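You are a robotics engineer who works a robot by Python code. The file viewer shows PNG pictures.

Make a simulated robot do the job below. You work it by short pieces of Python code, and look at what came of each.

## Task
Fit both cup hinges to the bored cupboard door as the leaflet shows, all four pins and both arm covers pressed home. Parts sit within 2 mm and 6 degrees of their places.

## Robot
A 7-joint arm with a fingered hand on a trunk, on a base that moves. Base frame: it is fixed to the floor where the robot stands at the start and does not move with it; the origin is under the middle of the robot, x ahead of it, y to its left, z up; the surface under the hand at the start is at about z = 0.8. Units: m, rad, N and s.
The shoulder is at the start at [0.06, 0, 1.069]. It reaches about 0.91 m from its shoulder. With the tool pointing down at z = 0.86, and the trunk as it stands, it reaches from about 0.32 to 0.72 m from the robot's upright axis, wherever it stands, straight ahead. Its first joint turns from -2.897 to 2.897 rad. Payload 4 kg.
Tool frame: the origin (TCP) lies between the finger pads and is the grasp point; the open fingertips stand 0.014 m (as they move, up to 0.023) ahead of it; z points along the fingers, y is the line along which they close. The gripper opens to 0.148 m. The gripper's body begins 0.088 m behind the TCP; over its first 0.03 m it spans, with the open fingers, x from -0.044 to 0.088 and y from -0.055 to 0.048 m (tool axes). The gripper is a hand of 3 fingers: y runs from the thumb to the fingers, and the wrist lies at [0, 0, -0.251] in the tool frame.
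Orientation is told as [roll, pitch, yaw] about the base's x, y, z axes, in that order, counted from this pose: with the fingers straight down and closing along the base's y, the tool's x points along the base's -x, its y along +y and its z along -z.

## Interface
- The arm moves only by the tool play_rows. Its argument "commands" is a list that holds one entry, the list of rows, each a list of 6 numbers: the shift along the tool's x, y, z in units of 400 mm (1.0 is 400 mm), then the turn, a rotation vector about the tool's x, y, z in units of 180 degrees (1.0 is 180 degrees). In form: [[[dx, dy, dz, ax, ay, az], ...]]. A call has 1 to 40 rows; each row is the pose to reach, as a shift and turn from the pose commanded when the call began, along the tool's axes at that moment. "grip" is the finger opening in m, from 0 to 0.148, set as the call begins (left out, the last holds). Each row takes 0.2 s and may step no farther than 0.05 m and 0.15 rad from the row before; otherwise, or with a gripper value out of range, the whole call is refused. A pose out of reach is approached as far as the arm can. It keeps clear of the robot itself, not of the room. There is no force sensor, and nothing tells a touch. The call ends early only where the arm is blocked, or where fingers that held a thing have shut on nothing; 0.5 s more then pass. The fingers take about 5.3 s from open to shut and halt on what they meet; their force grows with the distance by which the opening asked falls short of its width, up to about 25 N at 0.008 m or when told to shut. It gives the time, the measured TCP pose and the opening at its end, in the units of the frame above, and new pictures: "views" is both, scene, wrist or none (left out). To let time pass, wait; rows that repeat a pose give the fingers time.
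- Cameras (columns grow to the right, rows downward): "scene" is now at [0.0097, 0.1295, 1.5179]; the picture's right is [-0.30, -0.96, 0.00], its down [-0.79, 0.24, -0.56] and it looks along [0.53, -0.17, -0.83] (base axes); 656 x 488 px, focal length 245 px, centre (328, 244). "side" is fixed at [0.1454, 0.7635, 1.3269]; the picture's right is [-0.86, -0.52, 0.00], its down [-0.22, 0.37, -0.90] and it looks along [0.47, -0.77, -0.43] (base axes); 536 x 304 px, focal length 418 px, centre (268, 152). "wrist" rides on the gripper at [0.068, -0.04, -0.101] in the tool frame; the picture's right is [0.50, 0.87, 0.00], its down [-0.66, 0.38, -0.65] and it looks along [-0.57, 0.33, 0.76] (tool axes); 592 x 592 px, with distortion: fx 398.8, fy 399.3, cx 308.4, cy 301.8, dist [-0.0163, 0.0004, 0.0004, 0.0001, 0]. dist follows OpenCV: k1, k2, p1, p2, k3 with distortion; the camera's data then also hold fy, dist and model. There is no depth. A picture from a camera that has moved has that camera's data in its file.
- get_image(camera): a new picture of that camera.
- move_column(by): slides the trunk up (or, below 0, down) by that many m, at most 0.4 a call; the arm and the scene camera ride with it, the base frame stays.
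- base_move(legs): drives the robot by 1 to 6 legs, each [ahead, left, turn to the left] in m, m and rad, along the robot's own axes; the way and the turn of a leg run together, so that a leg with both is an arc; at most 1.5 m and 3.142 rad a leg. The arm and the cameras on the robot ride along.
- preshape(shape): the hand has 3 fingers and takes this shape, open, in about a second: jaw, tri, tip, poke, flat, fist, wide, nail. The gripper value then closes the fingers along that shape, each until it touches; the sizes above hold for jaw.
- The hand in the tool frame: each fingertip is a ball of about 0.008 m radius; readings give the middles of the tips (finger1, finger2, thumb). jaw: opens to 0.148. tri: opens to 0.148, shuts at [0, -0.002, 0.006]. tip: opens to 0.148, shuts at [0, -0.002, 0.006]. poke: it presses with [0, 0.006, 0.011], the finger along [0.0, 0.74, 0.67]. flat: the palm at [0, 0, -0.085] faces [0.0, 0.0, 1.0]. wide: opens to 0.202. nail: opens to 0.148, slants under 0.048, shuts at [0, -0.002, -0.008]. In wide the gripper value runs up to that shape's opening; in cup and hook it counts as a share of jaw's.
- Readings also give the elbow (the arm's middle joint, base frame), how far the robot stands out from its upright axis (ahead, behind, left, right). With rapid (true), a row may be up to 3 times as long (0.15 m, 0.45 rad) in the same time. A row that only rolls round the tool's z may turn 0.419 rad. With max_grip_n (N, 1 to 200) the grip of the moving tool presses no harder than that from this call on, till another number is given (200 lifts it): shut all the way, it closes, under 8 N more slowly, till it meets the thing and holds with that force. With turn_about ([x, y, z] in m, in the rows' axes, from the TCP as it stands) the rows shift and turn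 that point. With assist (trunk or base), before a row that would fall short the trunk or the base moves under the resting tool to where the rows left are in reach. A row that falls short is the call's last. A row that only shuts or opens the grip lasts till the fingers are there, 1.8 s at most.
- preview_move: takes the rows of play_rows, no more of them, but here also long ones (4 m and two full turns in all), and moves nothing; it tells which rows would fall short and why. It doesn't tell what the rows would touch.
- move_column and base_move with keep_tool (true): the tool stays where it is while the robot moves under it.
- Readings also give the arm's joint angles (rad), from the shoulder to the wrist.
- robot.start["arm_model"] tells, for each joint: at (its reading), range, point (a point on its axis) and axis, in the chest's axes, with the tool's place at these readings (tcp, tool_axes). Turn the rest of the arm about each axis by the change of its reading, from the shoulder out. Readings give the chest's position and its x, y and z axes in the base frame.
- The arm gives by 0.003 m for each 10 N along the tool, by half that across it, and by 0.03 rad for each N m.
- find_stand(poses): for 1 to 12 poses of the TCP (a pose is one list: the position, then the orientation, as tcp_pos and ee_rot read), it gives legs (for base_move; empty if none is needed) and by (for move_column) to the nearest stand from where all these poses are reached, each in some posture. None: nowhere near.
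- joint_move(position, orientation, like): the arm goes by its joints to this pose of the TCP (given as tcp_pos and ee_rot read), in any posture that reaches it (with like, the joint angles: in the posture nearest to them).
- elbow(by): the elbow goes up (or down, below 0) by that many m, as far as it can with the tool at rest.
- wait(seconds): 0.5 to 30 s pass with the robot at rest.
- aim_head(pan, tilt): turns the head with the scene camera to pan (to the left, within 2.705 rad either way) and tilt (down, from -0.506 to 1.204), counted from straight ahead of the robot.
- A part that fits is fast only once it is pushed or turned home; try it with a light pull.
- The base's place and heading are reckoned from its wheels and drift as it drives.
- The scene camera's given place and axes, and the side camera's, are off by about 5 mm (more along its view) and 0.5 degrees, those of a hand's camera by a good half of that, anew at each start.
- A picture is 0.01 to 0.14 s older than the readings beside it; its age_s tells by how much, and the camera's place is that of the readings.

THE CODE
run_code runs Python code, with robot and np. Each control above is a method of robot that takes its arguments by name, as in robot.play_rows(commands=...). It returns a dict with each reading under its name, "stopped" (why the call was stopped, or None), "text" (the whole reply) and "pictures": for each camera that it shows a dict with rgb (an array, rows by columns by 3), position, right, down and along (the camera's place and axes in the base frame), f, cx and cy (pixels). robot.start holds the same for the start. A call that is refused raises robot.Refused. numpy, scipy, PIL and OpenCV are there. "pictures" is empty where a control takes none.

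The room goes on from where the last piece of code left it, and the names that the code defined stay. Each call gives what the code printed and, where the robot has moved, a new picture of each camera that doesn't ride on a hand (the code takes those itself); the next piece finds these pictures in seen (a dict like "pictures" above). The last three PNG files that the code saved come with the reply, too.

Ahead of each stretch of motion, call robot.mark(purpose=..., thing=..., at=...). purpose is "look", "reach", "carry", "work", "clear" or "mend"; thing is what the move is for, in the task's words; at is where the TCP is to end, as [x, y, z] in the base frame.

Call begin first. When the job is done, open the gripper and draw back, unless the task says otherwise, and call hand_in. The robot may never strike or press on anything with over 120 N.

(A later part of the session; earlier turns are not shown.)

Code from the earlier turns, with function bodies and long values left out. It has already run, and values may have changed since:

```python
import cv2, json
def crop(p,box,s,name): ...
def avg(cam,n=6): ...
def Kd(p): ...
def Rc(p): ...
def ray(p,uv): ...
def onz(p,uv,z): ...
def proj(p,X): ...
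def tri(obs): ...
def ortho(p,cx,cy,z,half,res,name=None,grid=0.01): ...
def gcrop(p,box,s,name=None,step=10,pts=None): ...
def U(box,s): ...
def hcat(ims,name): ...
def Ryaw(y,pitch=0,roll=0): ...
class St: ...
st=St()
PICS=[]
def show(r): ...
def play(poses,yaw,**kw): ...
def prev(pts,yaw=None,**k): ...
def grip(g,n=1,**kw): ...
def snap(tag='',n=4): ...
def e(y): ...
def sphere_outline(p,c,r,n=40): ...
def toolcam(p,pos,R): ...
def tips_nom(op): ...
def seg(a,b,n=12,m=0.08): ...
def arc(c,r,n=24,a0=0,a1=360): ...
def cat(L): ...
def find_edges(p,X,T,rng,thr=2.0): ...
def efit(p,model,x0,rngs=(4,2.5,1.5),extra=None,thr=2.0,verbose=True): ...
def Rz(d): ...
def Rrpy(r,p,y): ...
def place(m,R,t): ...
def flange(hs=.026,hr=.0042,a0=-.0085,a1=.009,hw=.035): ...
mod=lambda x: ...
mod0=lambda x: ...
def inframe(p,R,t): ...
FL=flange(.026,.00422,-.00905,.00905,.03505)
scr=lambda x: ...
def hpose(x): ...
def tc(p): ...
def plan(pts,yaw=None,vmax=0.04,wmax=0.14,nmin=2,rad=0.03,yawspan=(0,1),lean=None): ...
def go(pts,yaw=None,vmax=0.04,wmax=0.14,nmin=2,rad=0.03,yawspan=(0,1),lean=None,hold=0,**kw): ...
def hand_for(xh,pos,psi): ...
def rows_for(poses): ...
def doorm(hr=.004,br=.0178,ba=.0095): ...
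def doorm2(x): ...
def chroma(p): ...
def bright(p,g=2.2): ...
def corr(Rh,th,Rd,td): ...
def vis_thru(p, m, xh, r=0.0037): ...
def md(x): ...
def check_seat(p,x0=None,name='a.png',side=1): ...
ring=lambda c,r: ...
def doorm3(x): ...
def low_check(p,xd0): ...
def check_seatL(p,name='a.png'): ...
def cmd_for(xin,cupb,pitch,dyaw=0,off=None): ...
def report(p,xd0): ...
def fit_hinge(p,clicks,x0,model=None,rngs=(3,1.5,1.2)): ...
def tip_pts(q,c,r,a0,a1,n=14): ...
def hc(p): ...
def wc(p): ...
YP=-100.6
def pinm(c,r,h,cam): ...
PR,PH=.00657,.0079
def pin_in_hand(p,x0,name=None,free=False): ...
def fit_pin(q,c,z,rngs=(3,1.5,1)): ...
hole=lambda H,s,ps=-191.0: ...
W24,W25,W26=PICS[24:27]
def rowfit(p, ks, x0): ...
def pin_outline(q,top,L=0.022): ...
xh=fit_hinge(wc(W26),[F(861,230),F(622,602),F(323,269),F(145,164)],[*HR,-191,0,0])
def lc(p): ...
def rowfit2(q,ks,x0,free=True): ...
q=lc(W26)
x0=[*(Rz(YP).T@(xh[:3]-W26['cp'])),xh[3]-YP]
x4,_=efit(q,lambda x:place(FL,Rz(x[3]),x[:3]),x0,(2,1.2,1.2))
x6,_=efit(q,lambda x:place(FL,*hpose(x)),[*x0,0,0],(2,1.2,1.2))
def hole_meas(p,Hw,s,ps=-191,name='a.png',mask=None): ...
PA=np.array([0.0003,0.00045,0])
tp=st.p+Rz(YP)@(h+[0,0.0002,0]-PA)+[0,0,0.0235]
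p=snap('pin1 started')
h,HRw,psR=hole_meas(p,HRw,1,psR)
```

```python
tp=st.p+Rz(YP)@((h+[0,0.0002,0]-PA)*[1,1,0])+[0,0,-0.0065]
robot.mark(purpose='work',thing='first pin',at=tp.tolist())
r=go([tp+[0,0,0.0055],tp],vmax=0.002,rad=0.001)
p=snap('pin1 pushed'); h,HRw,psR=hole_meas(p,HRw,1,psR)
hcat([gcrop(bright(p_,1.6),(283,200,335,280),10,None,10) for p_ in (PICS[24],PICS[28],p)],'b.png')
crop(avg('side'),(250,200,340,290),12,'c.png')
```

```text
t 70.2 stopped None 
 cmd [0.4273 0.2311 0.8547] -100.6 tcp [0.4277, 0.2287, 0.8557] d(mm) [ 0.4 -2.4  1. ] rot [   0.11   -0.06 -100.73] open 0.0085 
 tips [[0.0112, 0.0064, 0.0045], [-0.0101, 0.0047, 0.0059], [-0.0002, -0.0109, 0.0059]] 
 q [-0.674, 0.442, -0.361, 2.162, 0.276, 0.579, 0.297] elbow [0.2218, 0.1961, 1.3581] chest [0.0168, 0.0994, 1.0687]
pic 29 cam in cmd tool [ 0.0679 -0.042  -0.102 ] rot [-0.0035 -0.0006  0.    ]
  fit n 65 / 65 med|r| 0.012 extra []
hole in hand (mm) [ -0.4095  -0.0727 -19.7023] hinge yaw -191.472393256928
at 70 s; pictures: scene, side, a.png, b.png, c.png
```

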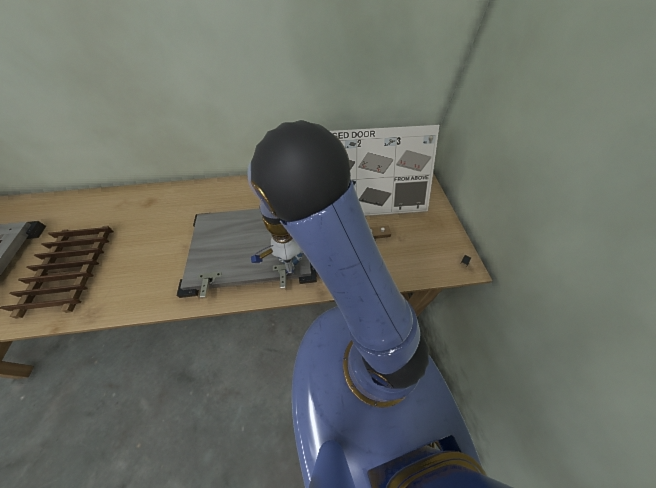

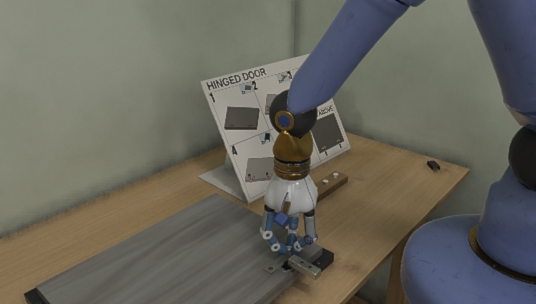

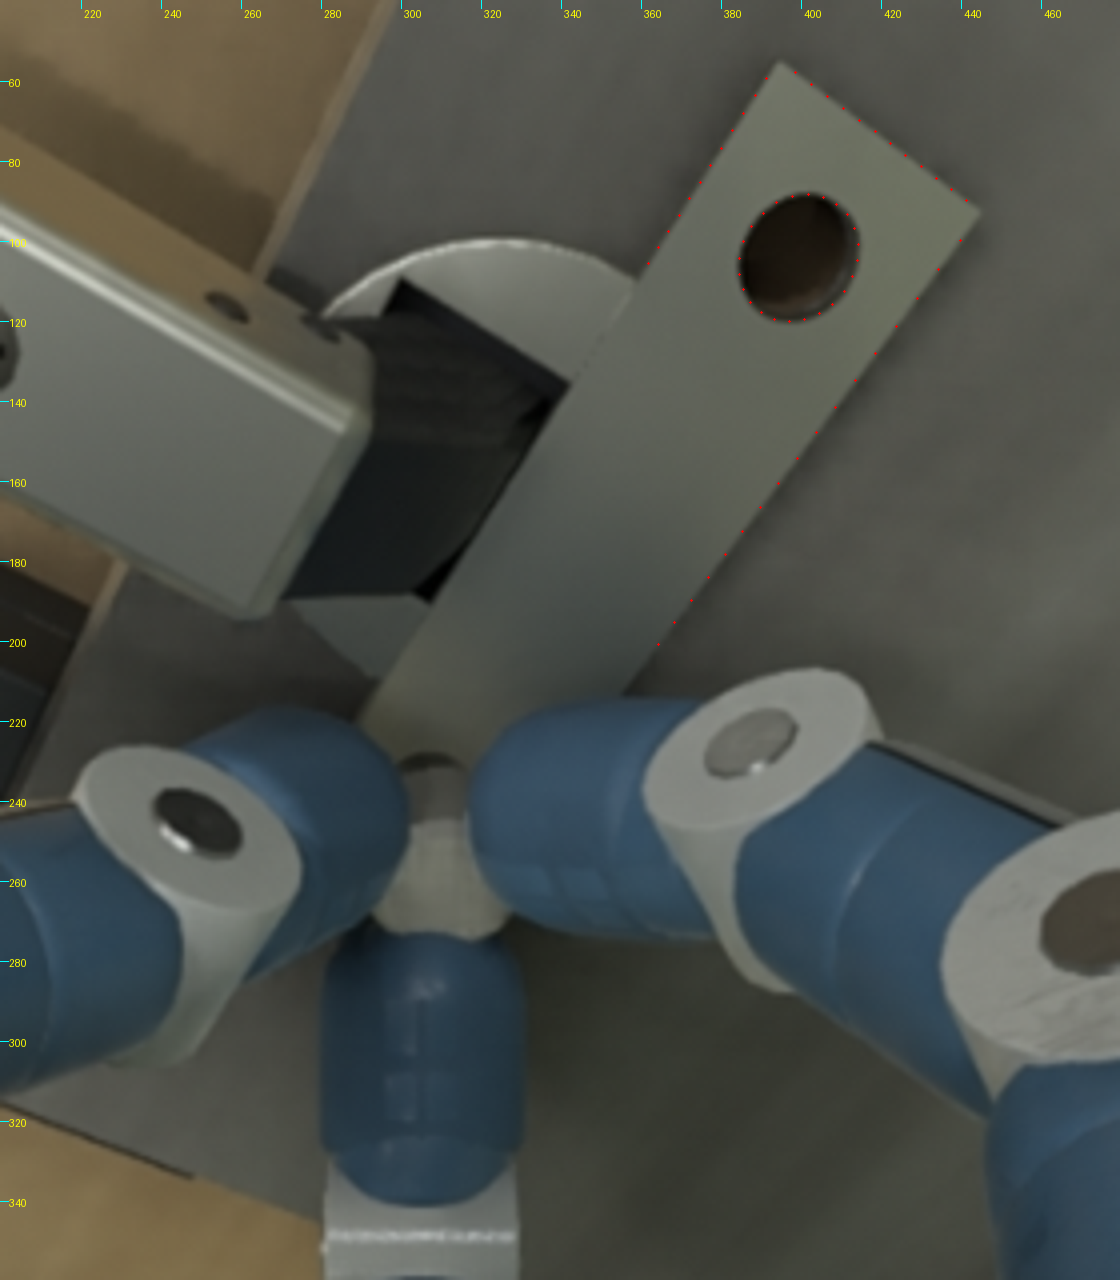

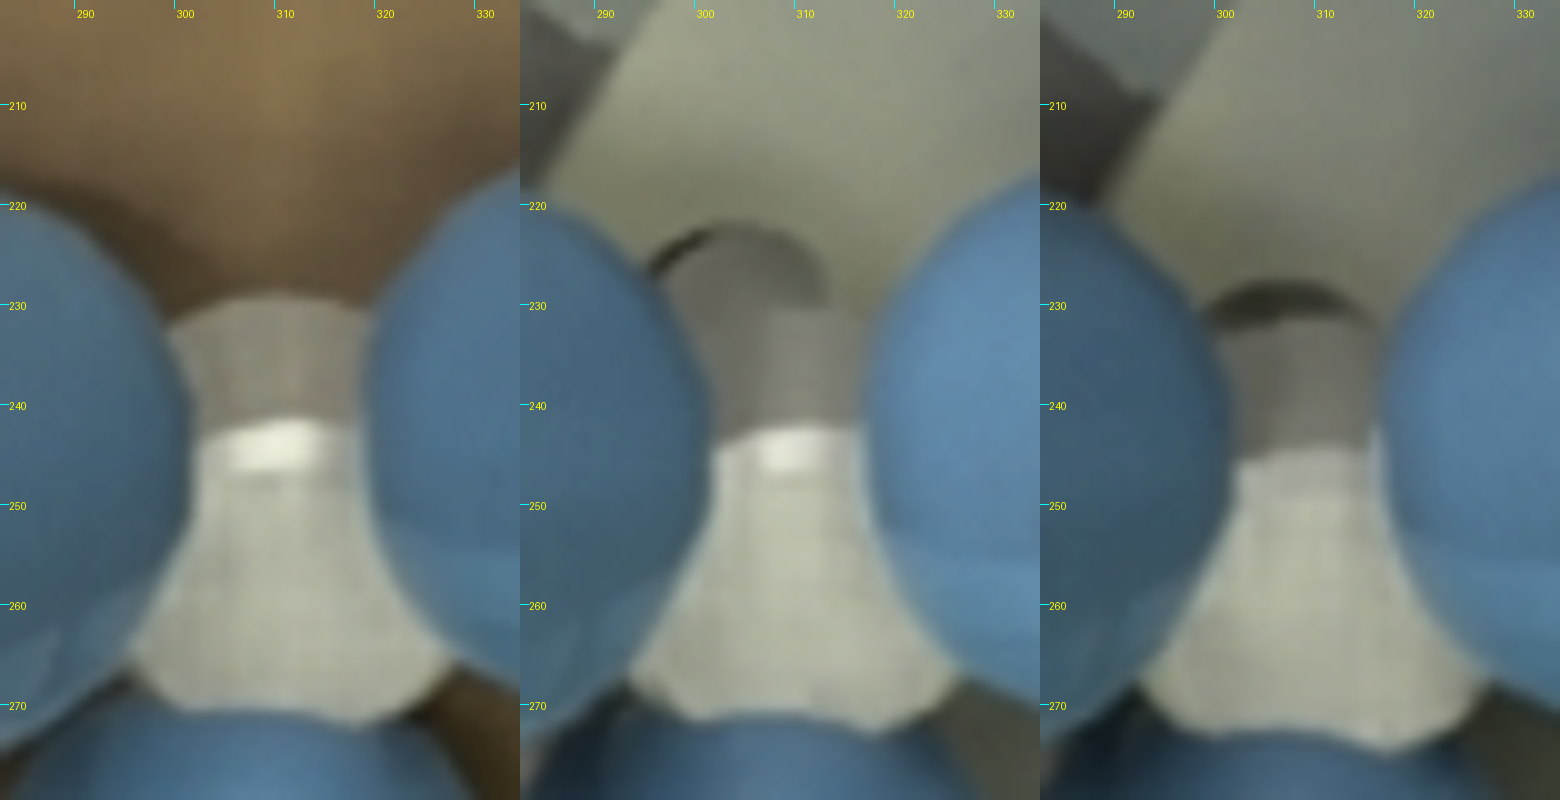

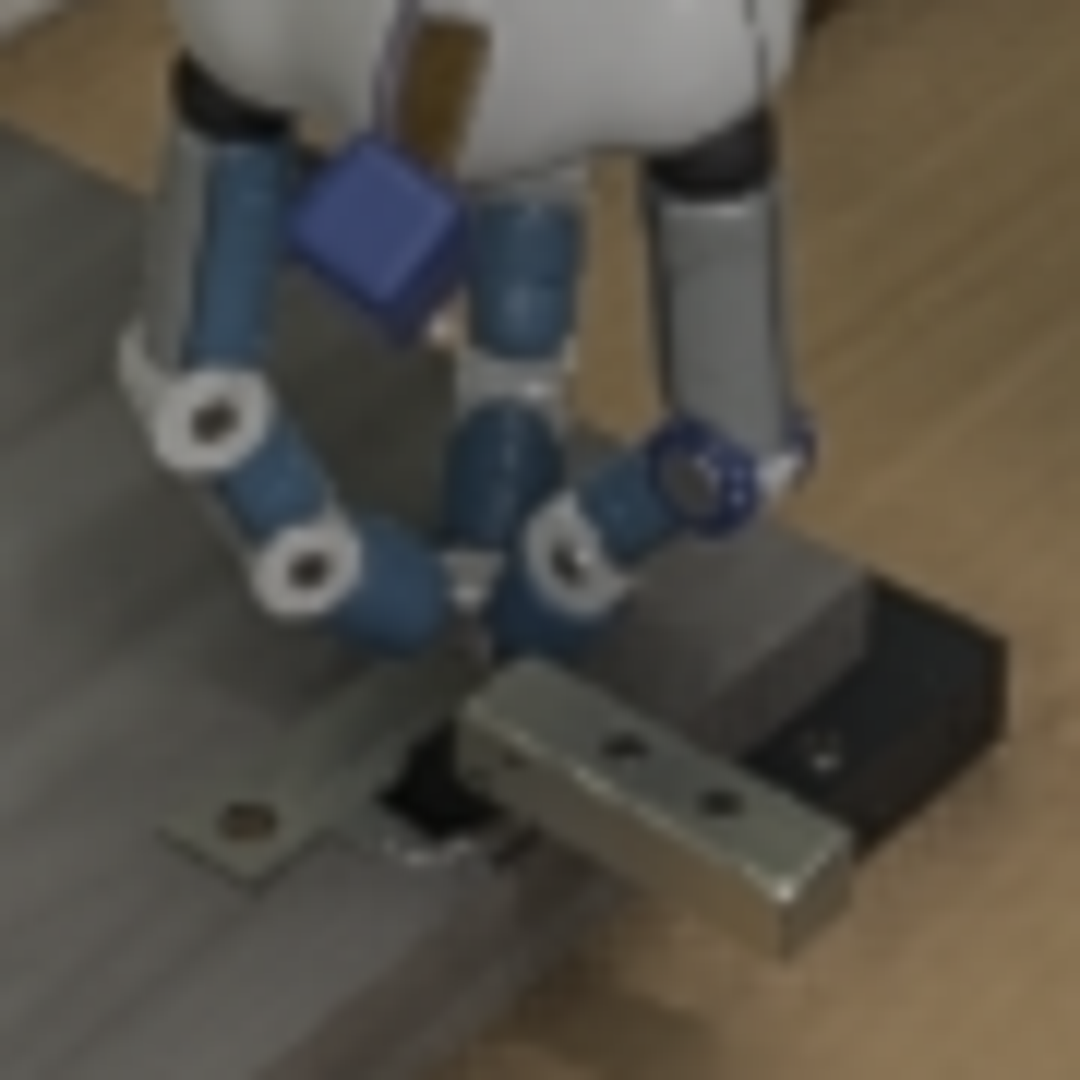

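```python
tp=st.p+Rz(YP)@[-0.0005,-0.0002,0]+[0,0,-0.005]
r=go([tp],vmax=0.0015,grip=0.0,max_grip_n=20)
p=snap('pin1 pushed2'); h,HRw,psR=hole_meas(p,HRw,1,psR)
hcat([gcrop(bright(p_,1.6),(283,200,335,280),10,None,10,proj(lc(p),arc(h,.0042,30)[0]) if p_ is p else None) for p_ in (PICS[24],PICS[29],p)],'b.png')
crop(avg('side'),(250,200,340,290),12,'c.png')
```

```text
t 71.5 stopped None 
 cmd [0.4272 0.2316 0.8497] -100.6 tcp [0.4269, 0.23, 0.854] d(mm) [-0.3 -1.6  4.3] rot [   0.23    0.   -100.67] open 0.0098 
 tips [[0.0107, 0.0057, 0.003], [-0.0098, 0.0046, 0.0046], [-0.0001, -0.0093, 0.0044]] 
 q [-0.672, 0.449, -0.356, 2.162, 0.281, 0.572, 0.295] elbow [0.2229, 0.2013, 1.3584] chest [0.018, 0.0989, 1.0681]
pic 30 cam in cmd tool [ 0.0667 -0.0424 -0.1069] rot [-0.0045  0.0001 -0.0011]
  fit n 65 / 65 med|r| 0.093 extra []
hole in hand (mm) [  0.3117   0.3432 -17.55  ] hinge yaw -191.12434717639348
at 72 s; pictures: scene, side, a.png, b.png, c.png
```

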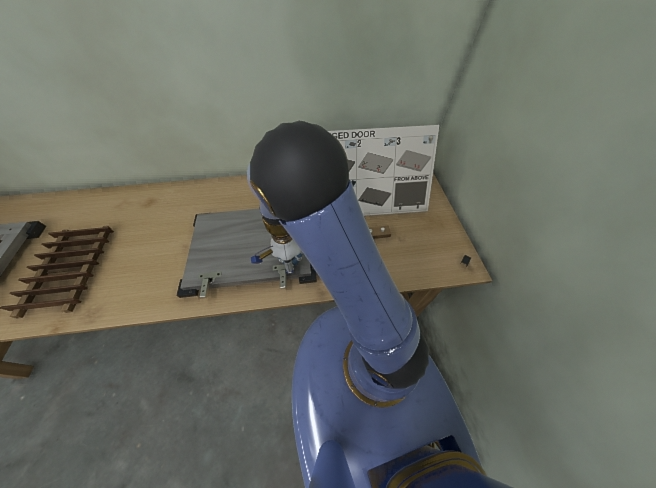

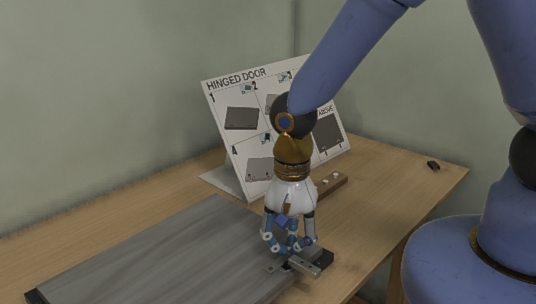

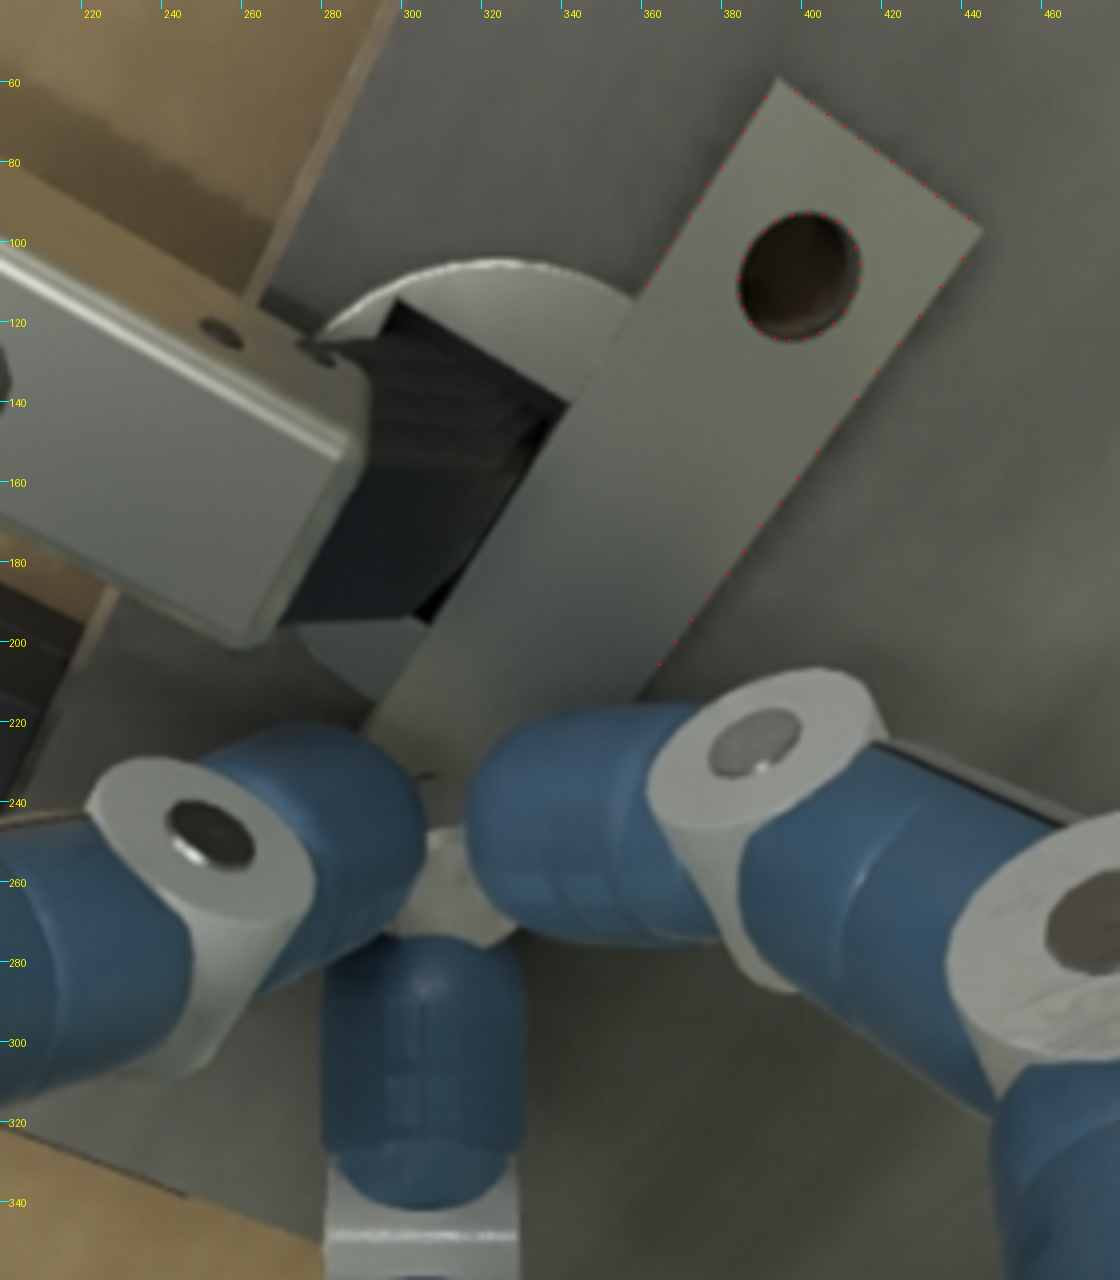

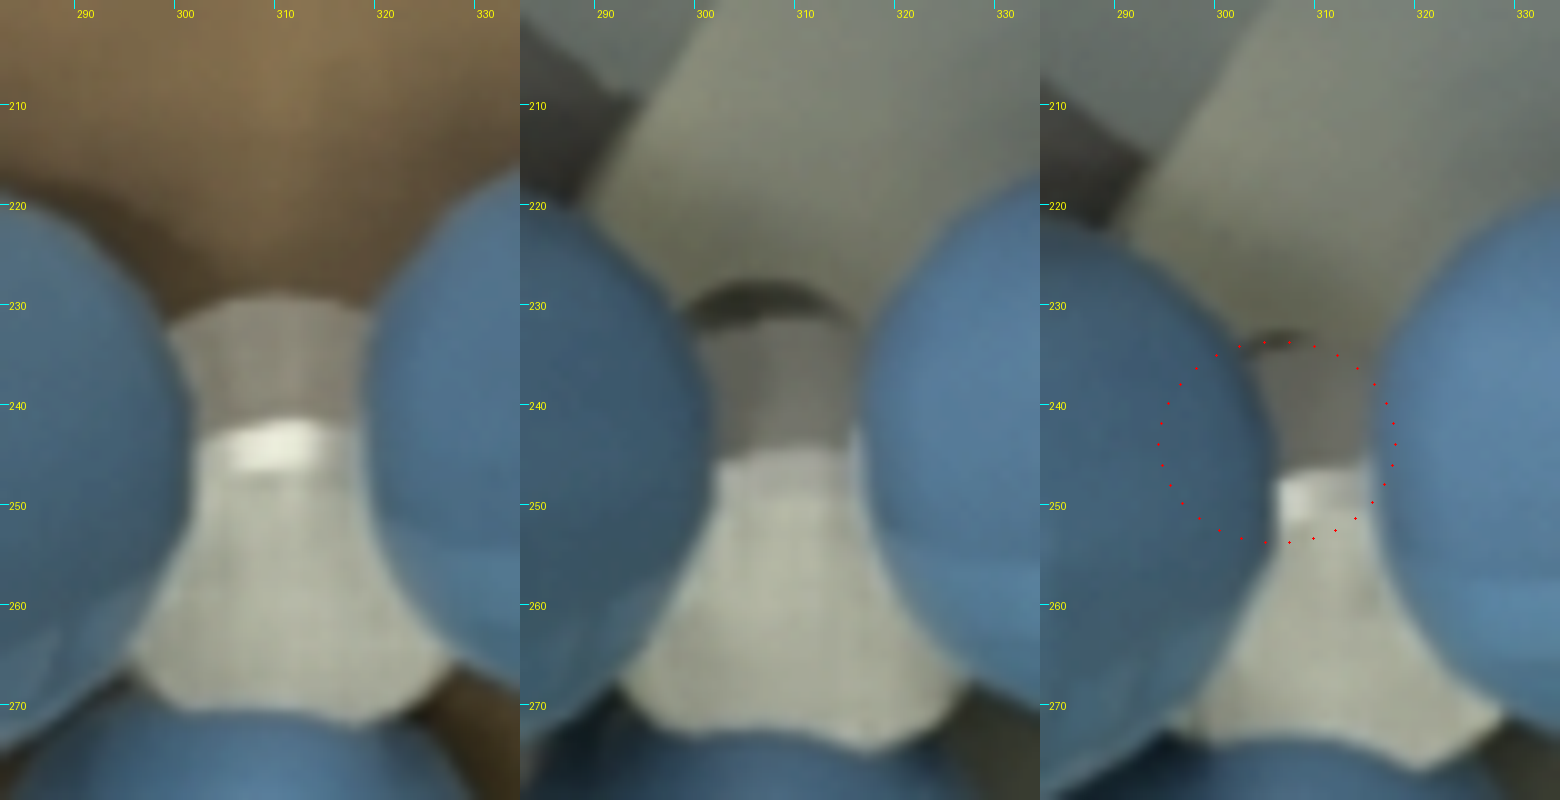

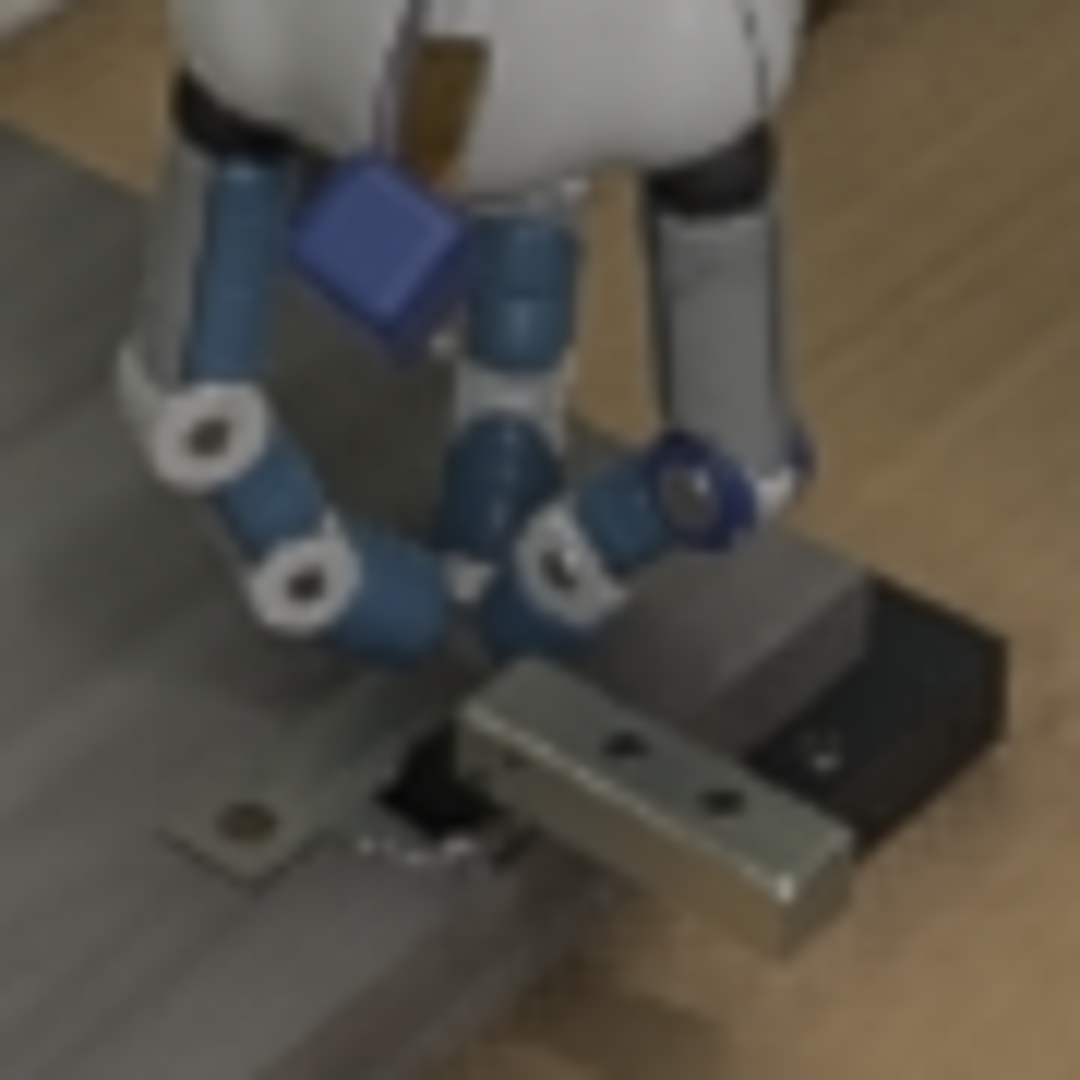

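```python
r=go([st.p+[0,0,0.005]],vmax=0.002,grip=0.02,hold=1)
r=go([st.p+[0,0,0.013]],vmax=0.006)
p=snap('pin1 free'); h,HRw,psR=hole_meas(p,HRw,1,psR,mask=lambda X:np.hypot(X[:,0],X[:,1]-.026)>.006)
q=lc(p)
gcrop(bright(p,1.4),(270,190,345,280),12,'b.png',10,proj(q,np.vstack([arc(h,.0042,30)[0],pinm(h+[0,0,.012],PR,PH,q['position'])[0]])))
crop(avg('side'),(250,200,340,290),12,'c.png')
```

```text
t 73.5 stopped None 
 cmd [0.4272 0.2316 0.8547] -100.6 tcp [0.4272, 0.2301, 0.8539] d(mm) [-0.  -1.5 -0.8] rot [  -0.11   -0.17 -100.73] open 0.0192 
 tips [[0.0157, 0.009, 0.0067], [-0.0152, 0.0079, 0.0061], [-0.0005, -0.0171, 0.0056]] 
 q [-0.674, 0.449, -0.358, 2.161, 0.278, 0.576, 0.298] elbow [0.2241, 0.2002, 1.3555] chest [0.0172, 0.0995, 1.068]
t 74.8 stopped None 
 cmd [0.4272 0.2316 0.8677] -100.6 tcp [0.4279, 0.2297, 0.8675] d(mm) [ 0.7 -1.9 -0.2] rot [  -0.11   -0.17 -100.73] open 0.0187 
 tips [[0.0157, 0.009, 0.0067], [-0.0152, 0.0079, 0.0061], [-0.0005, -0.0171, 0.0056]] 
 q [-0.686, 0.417, -0.374, 2.157, 0.257, 0.611, 0.316] elbow [0.2178, 0.1937, 1.361] chest [0.0172, 0.0995, 1.068]
pic 31 cam in cmd tool [ 0.0669 -0.0403 -0.0998] rot [-0.0006 -0.0031  0.0004]
  fit n 80 / 80 med|r| 0.01 extra []
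hole in hand (mm) [  0.1391   0.0523 -30.2875] hinge yaw -191.10775059628506
at 75 s; pictures: scene, side, a.png, b.png, c.png
```

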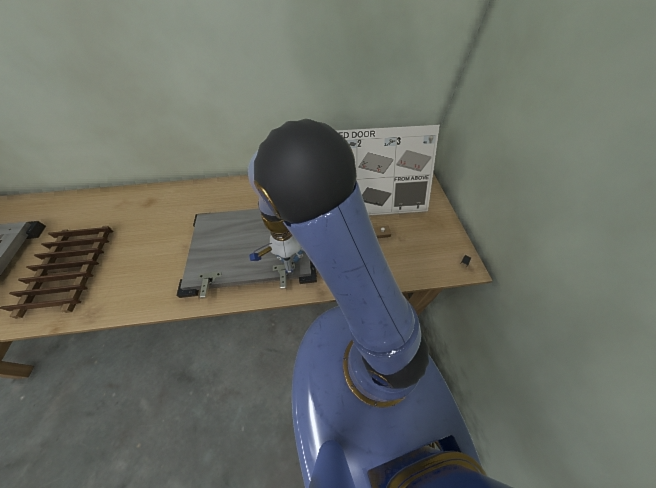

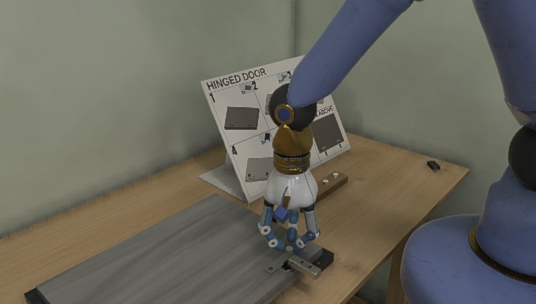

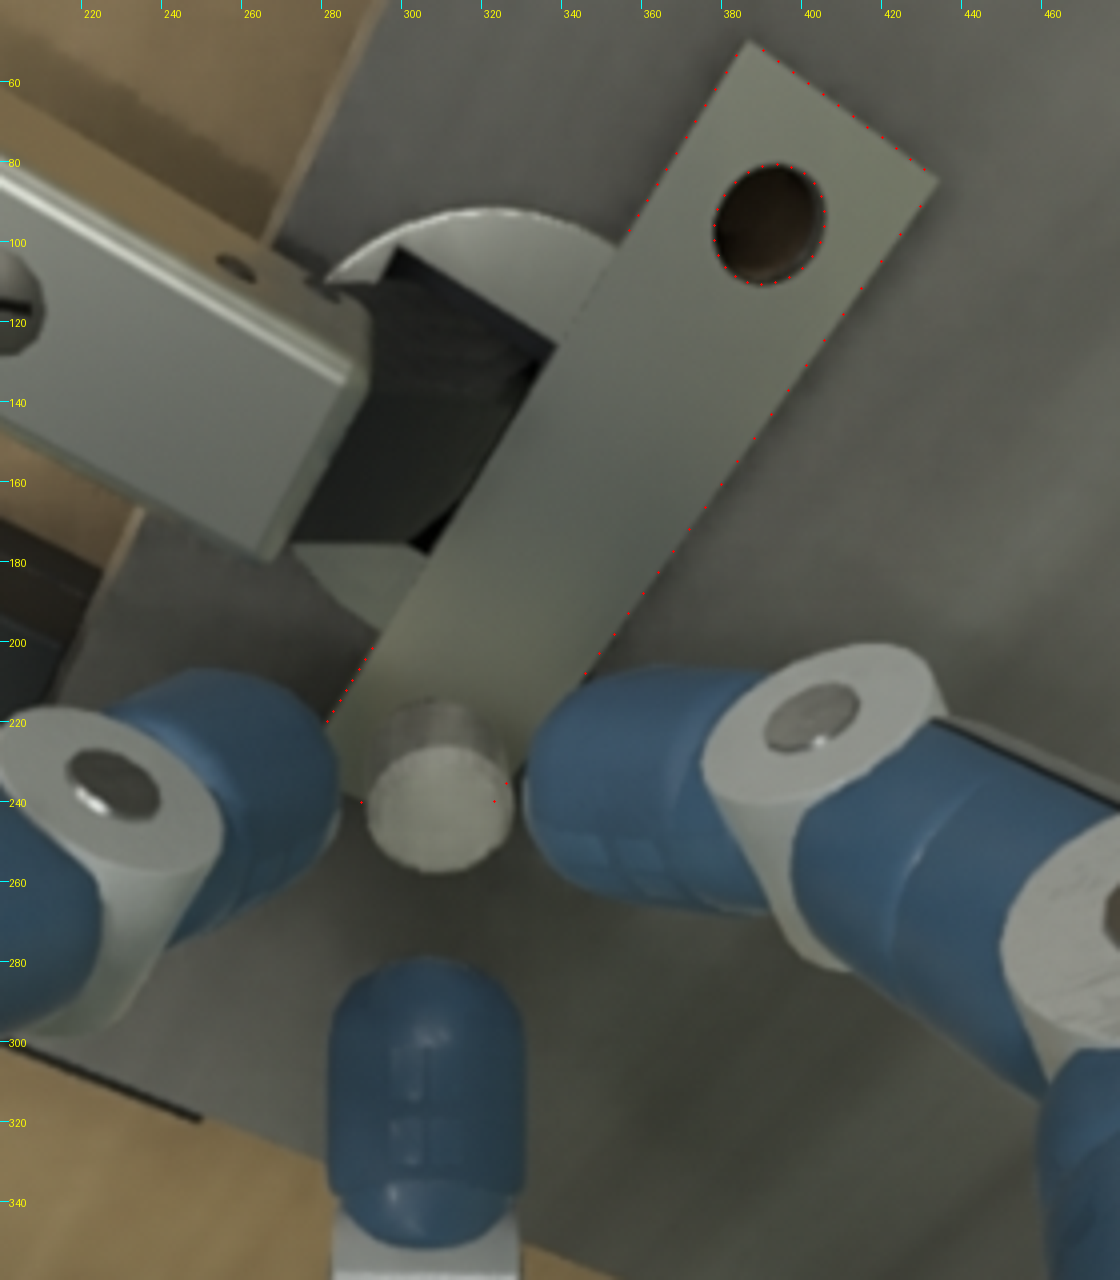

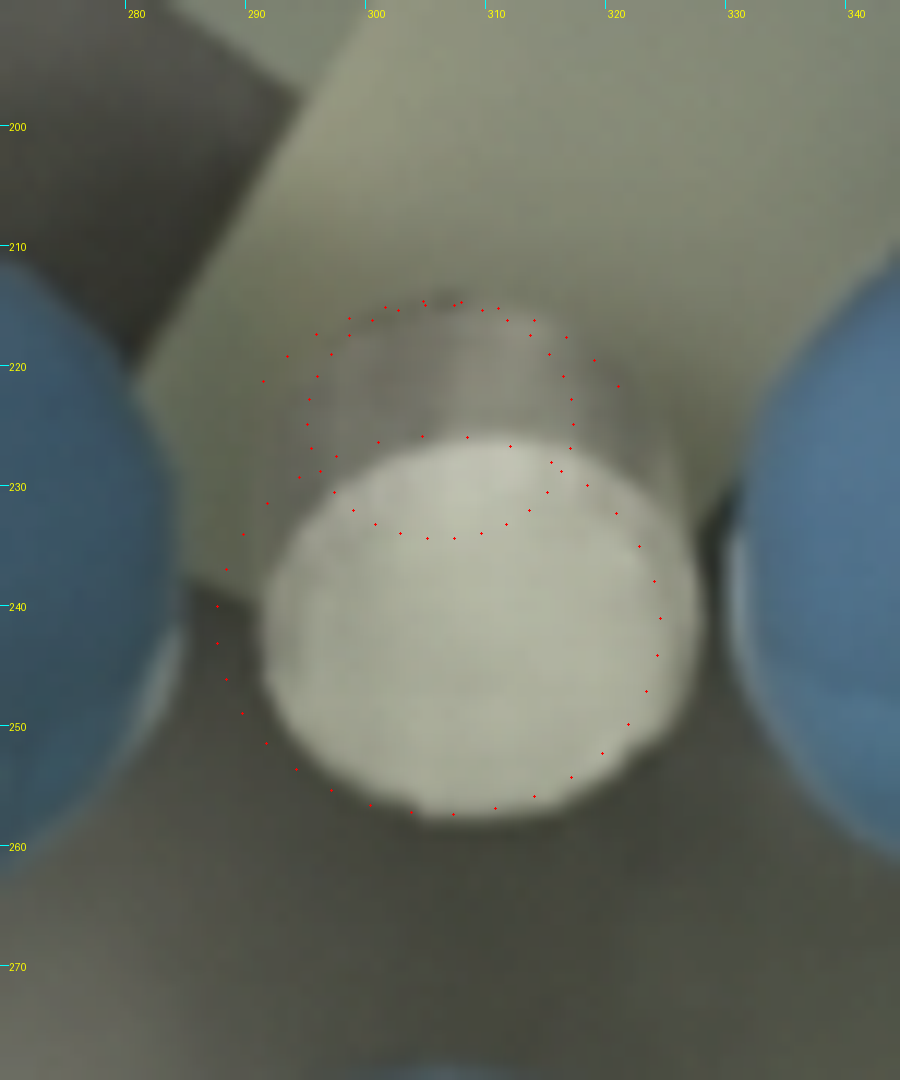

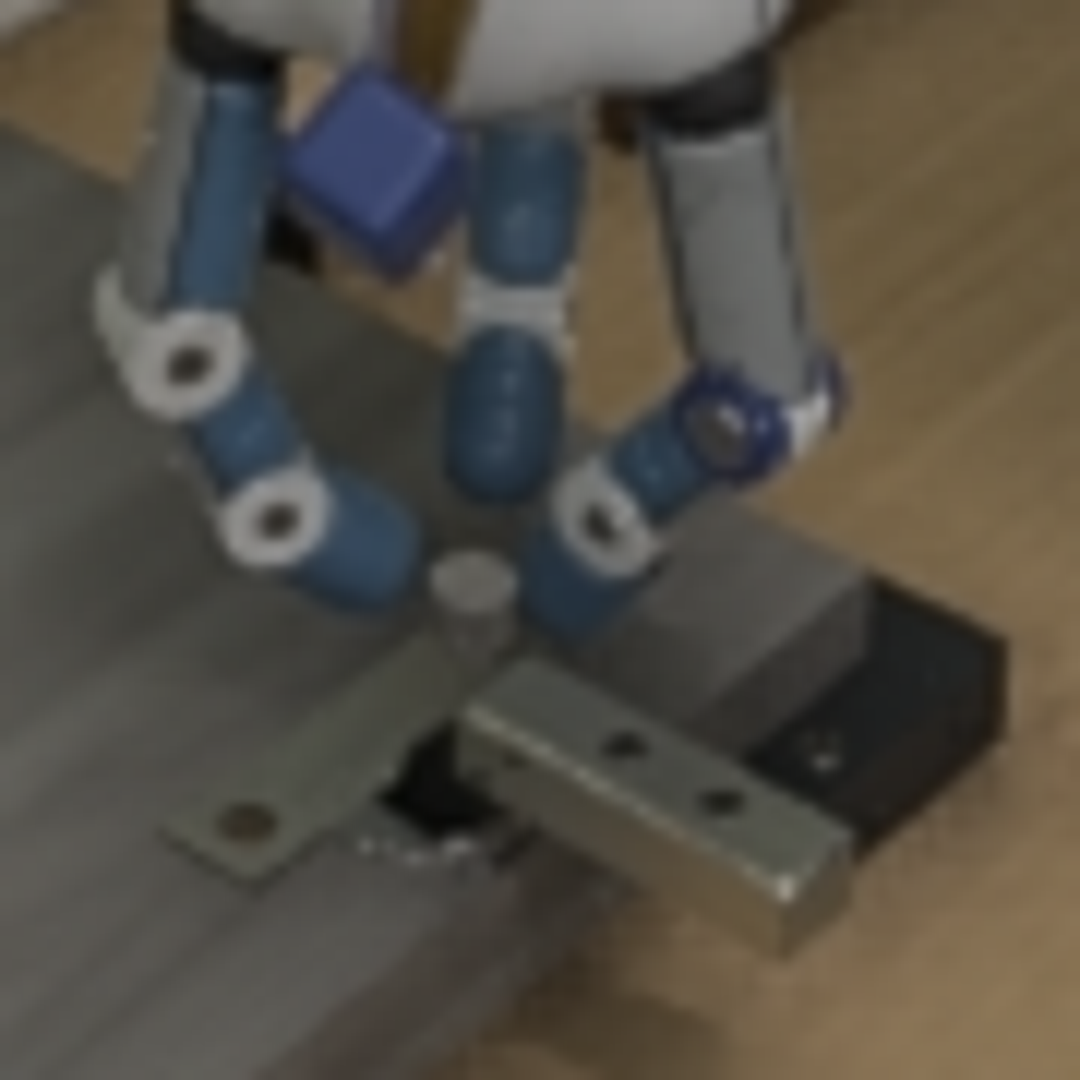

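```python
def pin_height(p,h,z0=.010,name='b.png'):
    q=lc(p); lat=np.array([-.5,.866,0])
    mod=lambda x:arc(h+[0,0,x[0]]+x[1]*lat,PR,32)
    x,_=efit(q,mod,[z0,0],(6,3,1.5)); print('pin top over flange %.2f mm, sideways %.2f mm'%(x[0]*1000,x[1]*1000))
    c=proj(q,h+[0,0,.005])[0].astype(int)
    if name: gcrop(bright(p,1.4),(c[0]-40,c[1]-45,c[0]+40,c[1]+45),10,name,10,proj(q,np.vstack([mod(x)[0],arc(h,PR,32)[0]])))
    return x
pin_height(p,h,.012,None)
zf=st.p[2]+h[2]; print('flange z in command terms',zf)
top=st.p+Rz(YP)@(h*[1,1,0])
r=go([top+[0,0,0.002]],vmax=0.002,grip=0.0,max_grip_n=200,hold=2)
tp=np.array([top[0],top[1],zf+0.012])
robot.mark(purpose='work',thing='first pin',at=tp.tolist())
r=go([tp],vmax=0.003)
p=snap('pin1 pressed'); h,HRw_,psR=hole_meas(p,HRw-[0,0,r['tcp_pos'][2]-st.p[2]],1,psR,mask=lambda X:np.hypot(X[:,0],X[:,1]-.026)>.012)
crop(avg('side'),(250,200,340,290),12,'c.png')
```

```text
fit n 32 / 32 med|r| 0.201 extra []
pin top over flange 12.07 mm, sideways 1.28 mm
flange z in command terms 0.8374517104312851
t 76.0 stopped None 
 cmd [0.4272 0.2315 0.8697] -100.6 tcp [0.4272, 0.2295, 0.8692] d(mm) [-0.  -2.  -0.5] rot [  -0.11   -0.17 -100.73] open 0.0 
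 tips [[0.0062, 0.0043, 0.0069], [-0.0071, 0.0037, 0.0074], [0.0006, -0.006, 0.0069]] 
 q [-0.689, 0.412, -0.375, 2.155, 0.251, 0.616, 0.319] elbow [0.2141, 0.1942, 1.3622] chest [0.0172, 0.0995, 1.068]
t 78.5 stopped None 
 cmd [0.4272 0.2315 0.8495] -100.6 tcp [0.4282, 0.2304, 0.8601] d(mm) [ 1.  -1.1 10.6] rot [   0.4     0.06 -100.78] open 0.0 
 tips [[0.0043, 0.0027, 0.0049], [-0.0079, 0.0032, 0.008], [0.0006, -0.006, 0.0069]] 
 q [-0.675, 0.435, -0.36, 2.161, 0.271, 0.581, 0.304] elbow [0.221, 0.1977, 1.3605] chest [0.0169, 0.0983, 1.0688]
pic 32 cam in cmd tool [ 0.0667 -0.0417 -0.1108] rot [-0.0058  0.0025  0.0009]
  fit n 69 / 69 med|r| 0.094 extra []
hole in hand (mm) [  0.5579  -0.05   -22.8923] hinge yaw -191.3609609627856
at 78 s; pictures: scene, side, a.png, c.png
```

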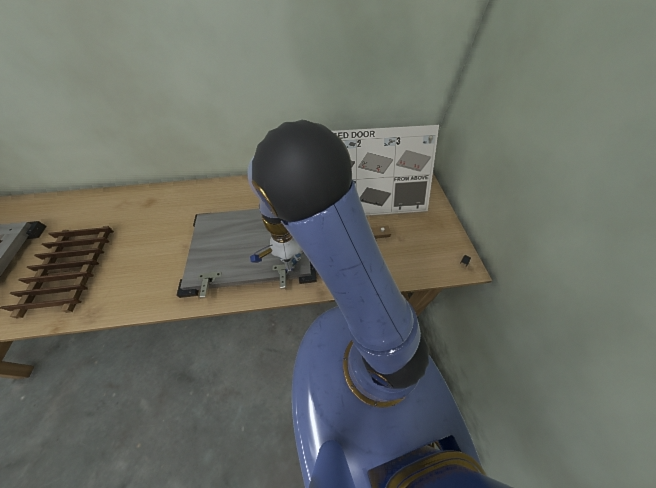

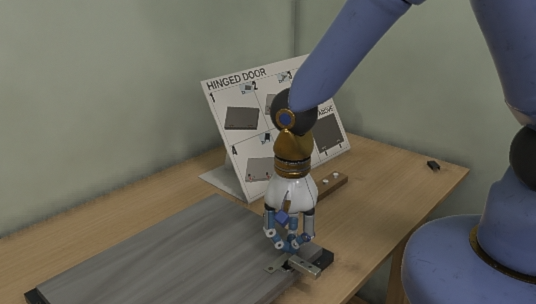

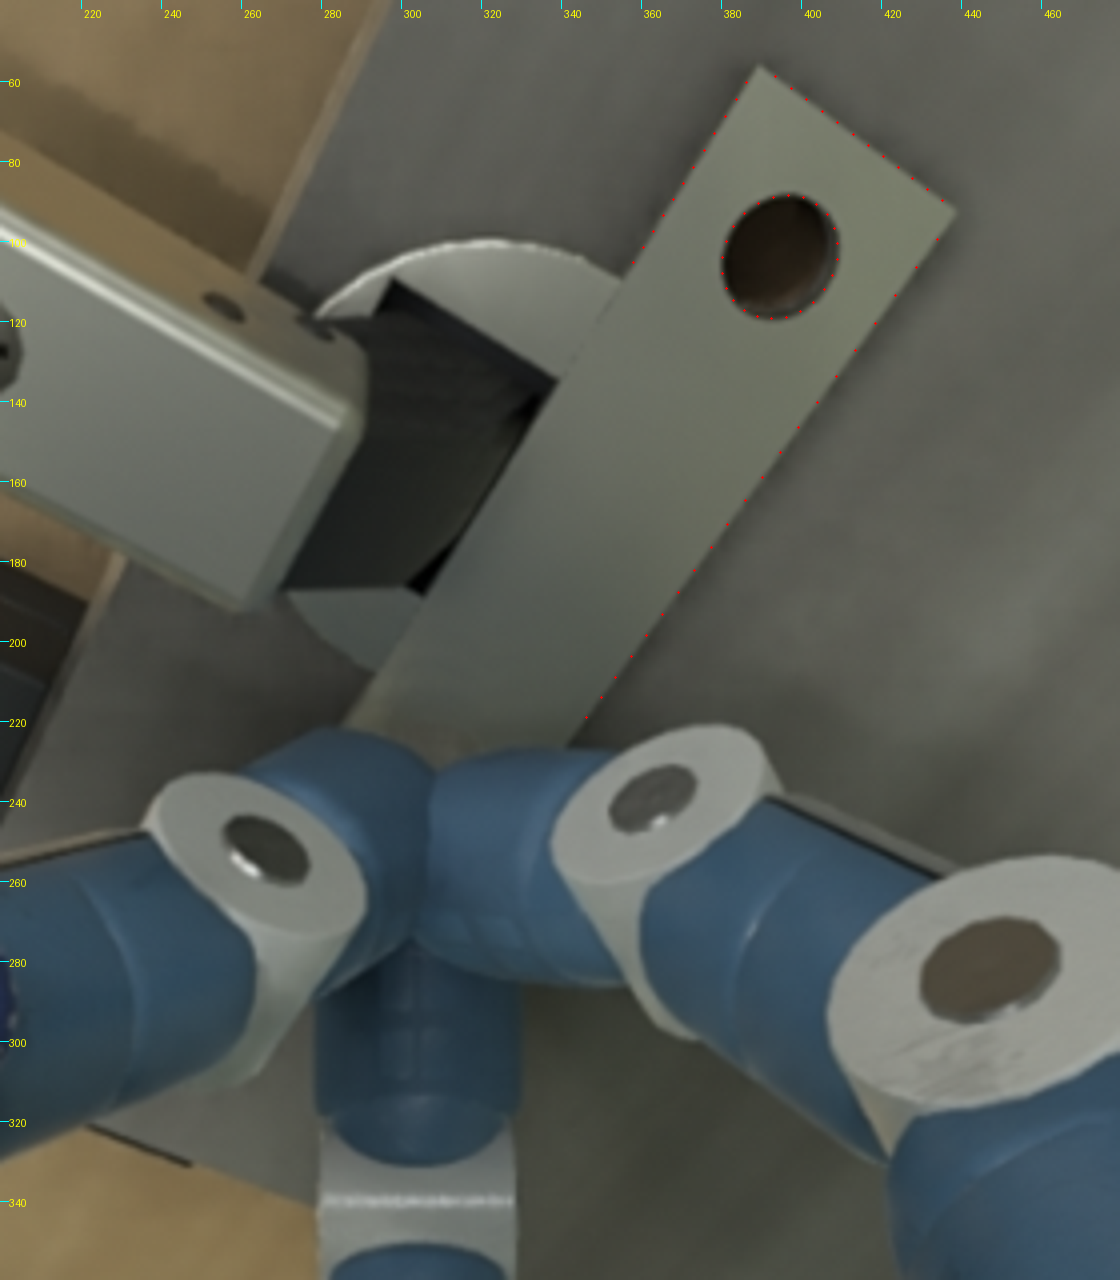

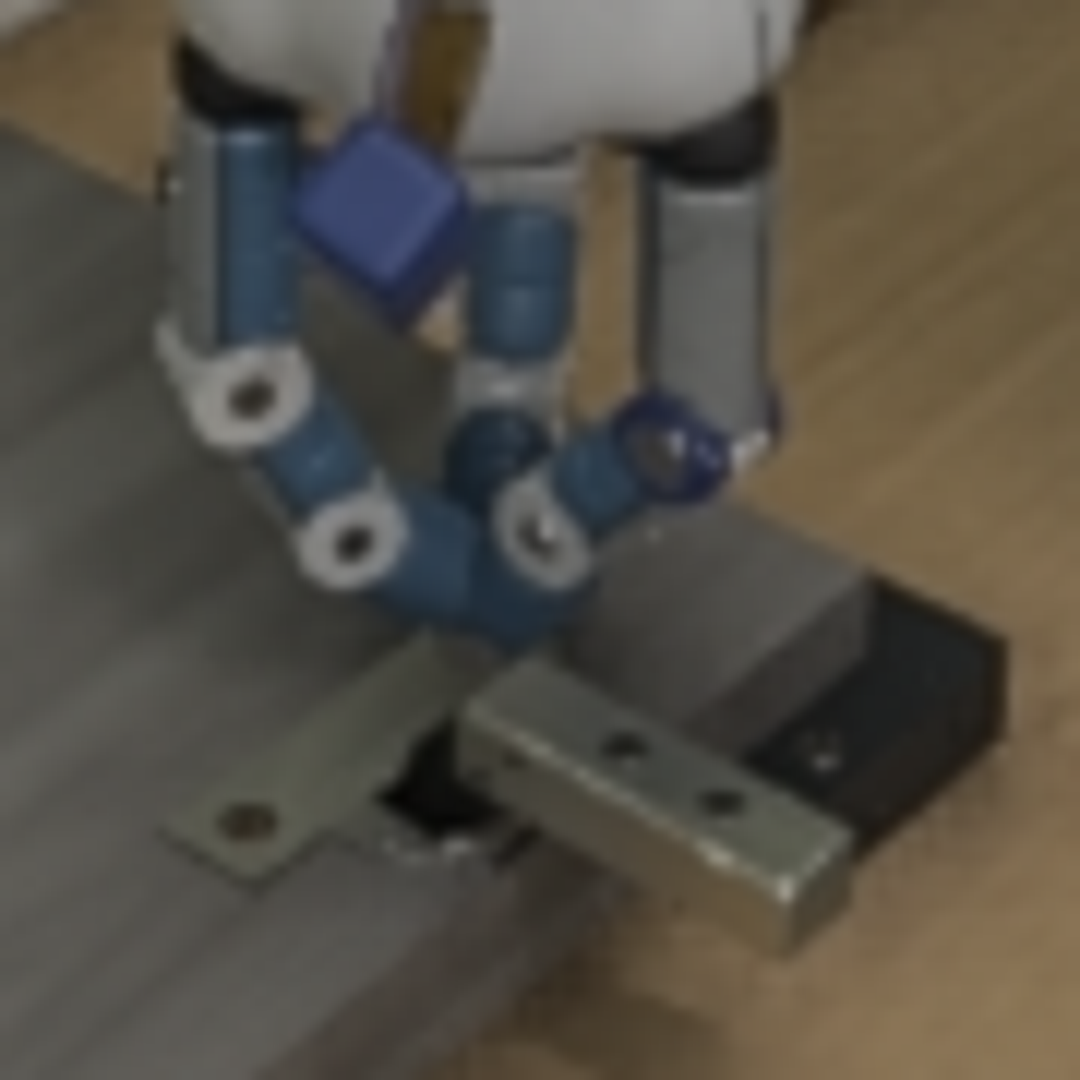

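```python
r=go([st.p+[0,0,-0.004]],vmax=0.002)
p=snap('pin1 pressed2'); h,HRw_,psR=hole_meas(p,HRw-[0,0,r['tcp_pos'][2]-st.p[2]],1,psR,mask=lambda X:np.hypot(X[:,0],X[:,1]-.026)>.012)
robot.mark(purpose='clear',thing='first pin',at=[st.p[0],st.p[1],zf+0.055])
r=go([[st.p[0],st.p[1],zf+0.055]],vmax=0.012,grip=0.022)
p=snap('pin1 after'); h,HRw,psR=hole_meas(p,HRw,1,psR,mask=lambda X:np.hypot(X[:,0],X[:,1]-.026)>.012)
pin_height(p,h,.009)
```

```text
t 79.8 stopped None 
 cmd [0.4272 0.2315 0.8455] -100.6 tcp [0.4279, 0.2303, 0.8596] d(mm) [ 0.7 -1.2 14.1] rot [   0.34    0.17 -100.67] open 0.0 
 tips [[0.0033, 0.0039, 0.0054], [-0.0077, 0.0021, 0.0059], [0.0004, -0.0044, 0.0064]] 
 q [-0.672, 0.438, -0.358, 2.161, 0.272, 0.581, 0.302] elbow [0.2222, 0.1978, 1.3616] chest [0.0158, 0.0973, 1.0691]
pic 33 cam in cmd tool [ 0.0664 -0.0419 -0.1144] rot [-0.0052  0.0028  0.0011]
  fit n 70 / 70 med|r| 0.005 extra []
hole in hand (mm) [ -0.0397   0.1228 -22.3165] hinge yaw -191.43676429465634
t 81.6 stopped None 
 cmd [0.4272 0.2315 0.8925] -100.6 tcp [0.4283, 0.2311, 0.8916] d(mm) [ 1.1 -0.4 -0.9] rot [   0.06   -0.06 -100.78] open 0.0218 
 tips [[0.0172, 0.0096, 0.0062], [-0.0162, 0.0094, 0.0062], [0.0003, -0.0193, 0.0064]] 
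 q [-0.707, 0.358, -0.393, 2.142, 0.211, 0.679, 0.356] elbow [0.2035, 0.1856, 1.3727] chest [0.0183, 0.0996, 1.0686]
pic 34 cam in cmd tool [ 0.0677 -0.0403 -0.1007] rot [-0.0009 -0.0021 -0.    ]
  fit n 71 / 71 med|r| 0.007 extra []
hole in hand (mm) [  0.186   -0.0663 -55.7611] hinge yaw -191.2890206242709
  fit n 32 / 32 med|r| 0.197 extra []
pin top over flange 7.89 mm, sideways 0.12 mm
at 82 s; pictures: scene, side, a.png, b.png
```

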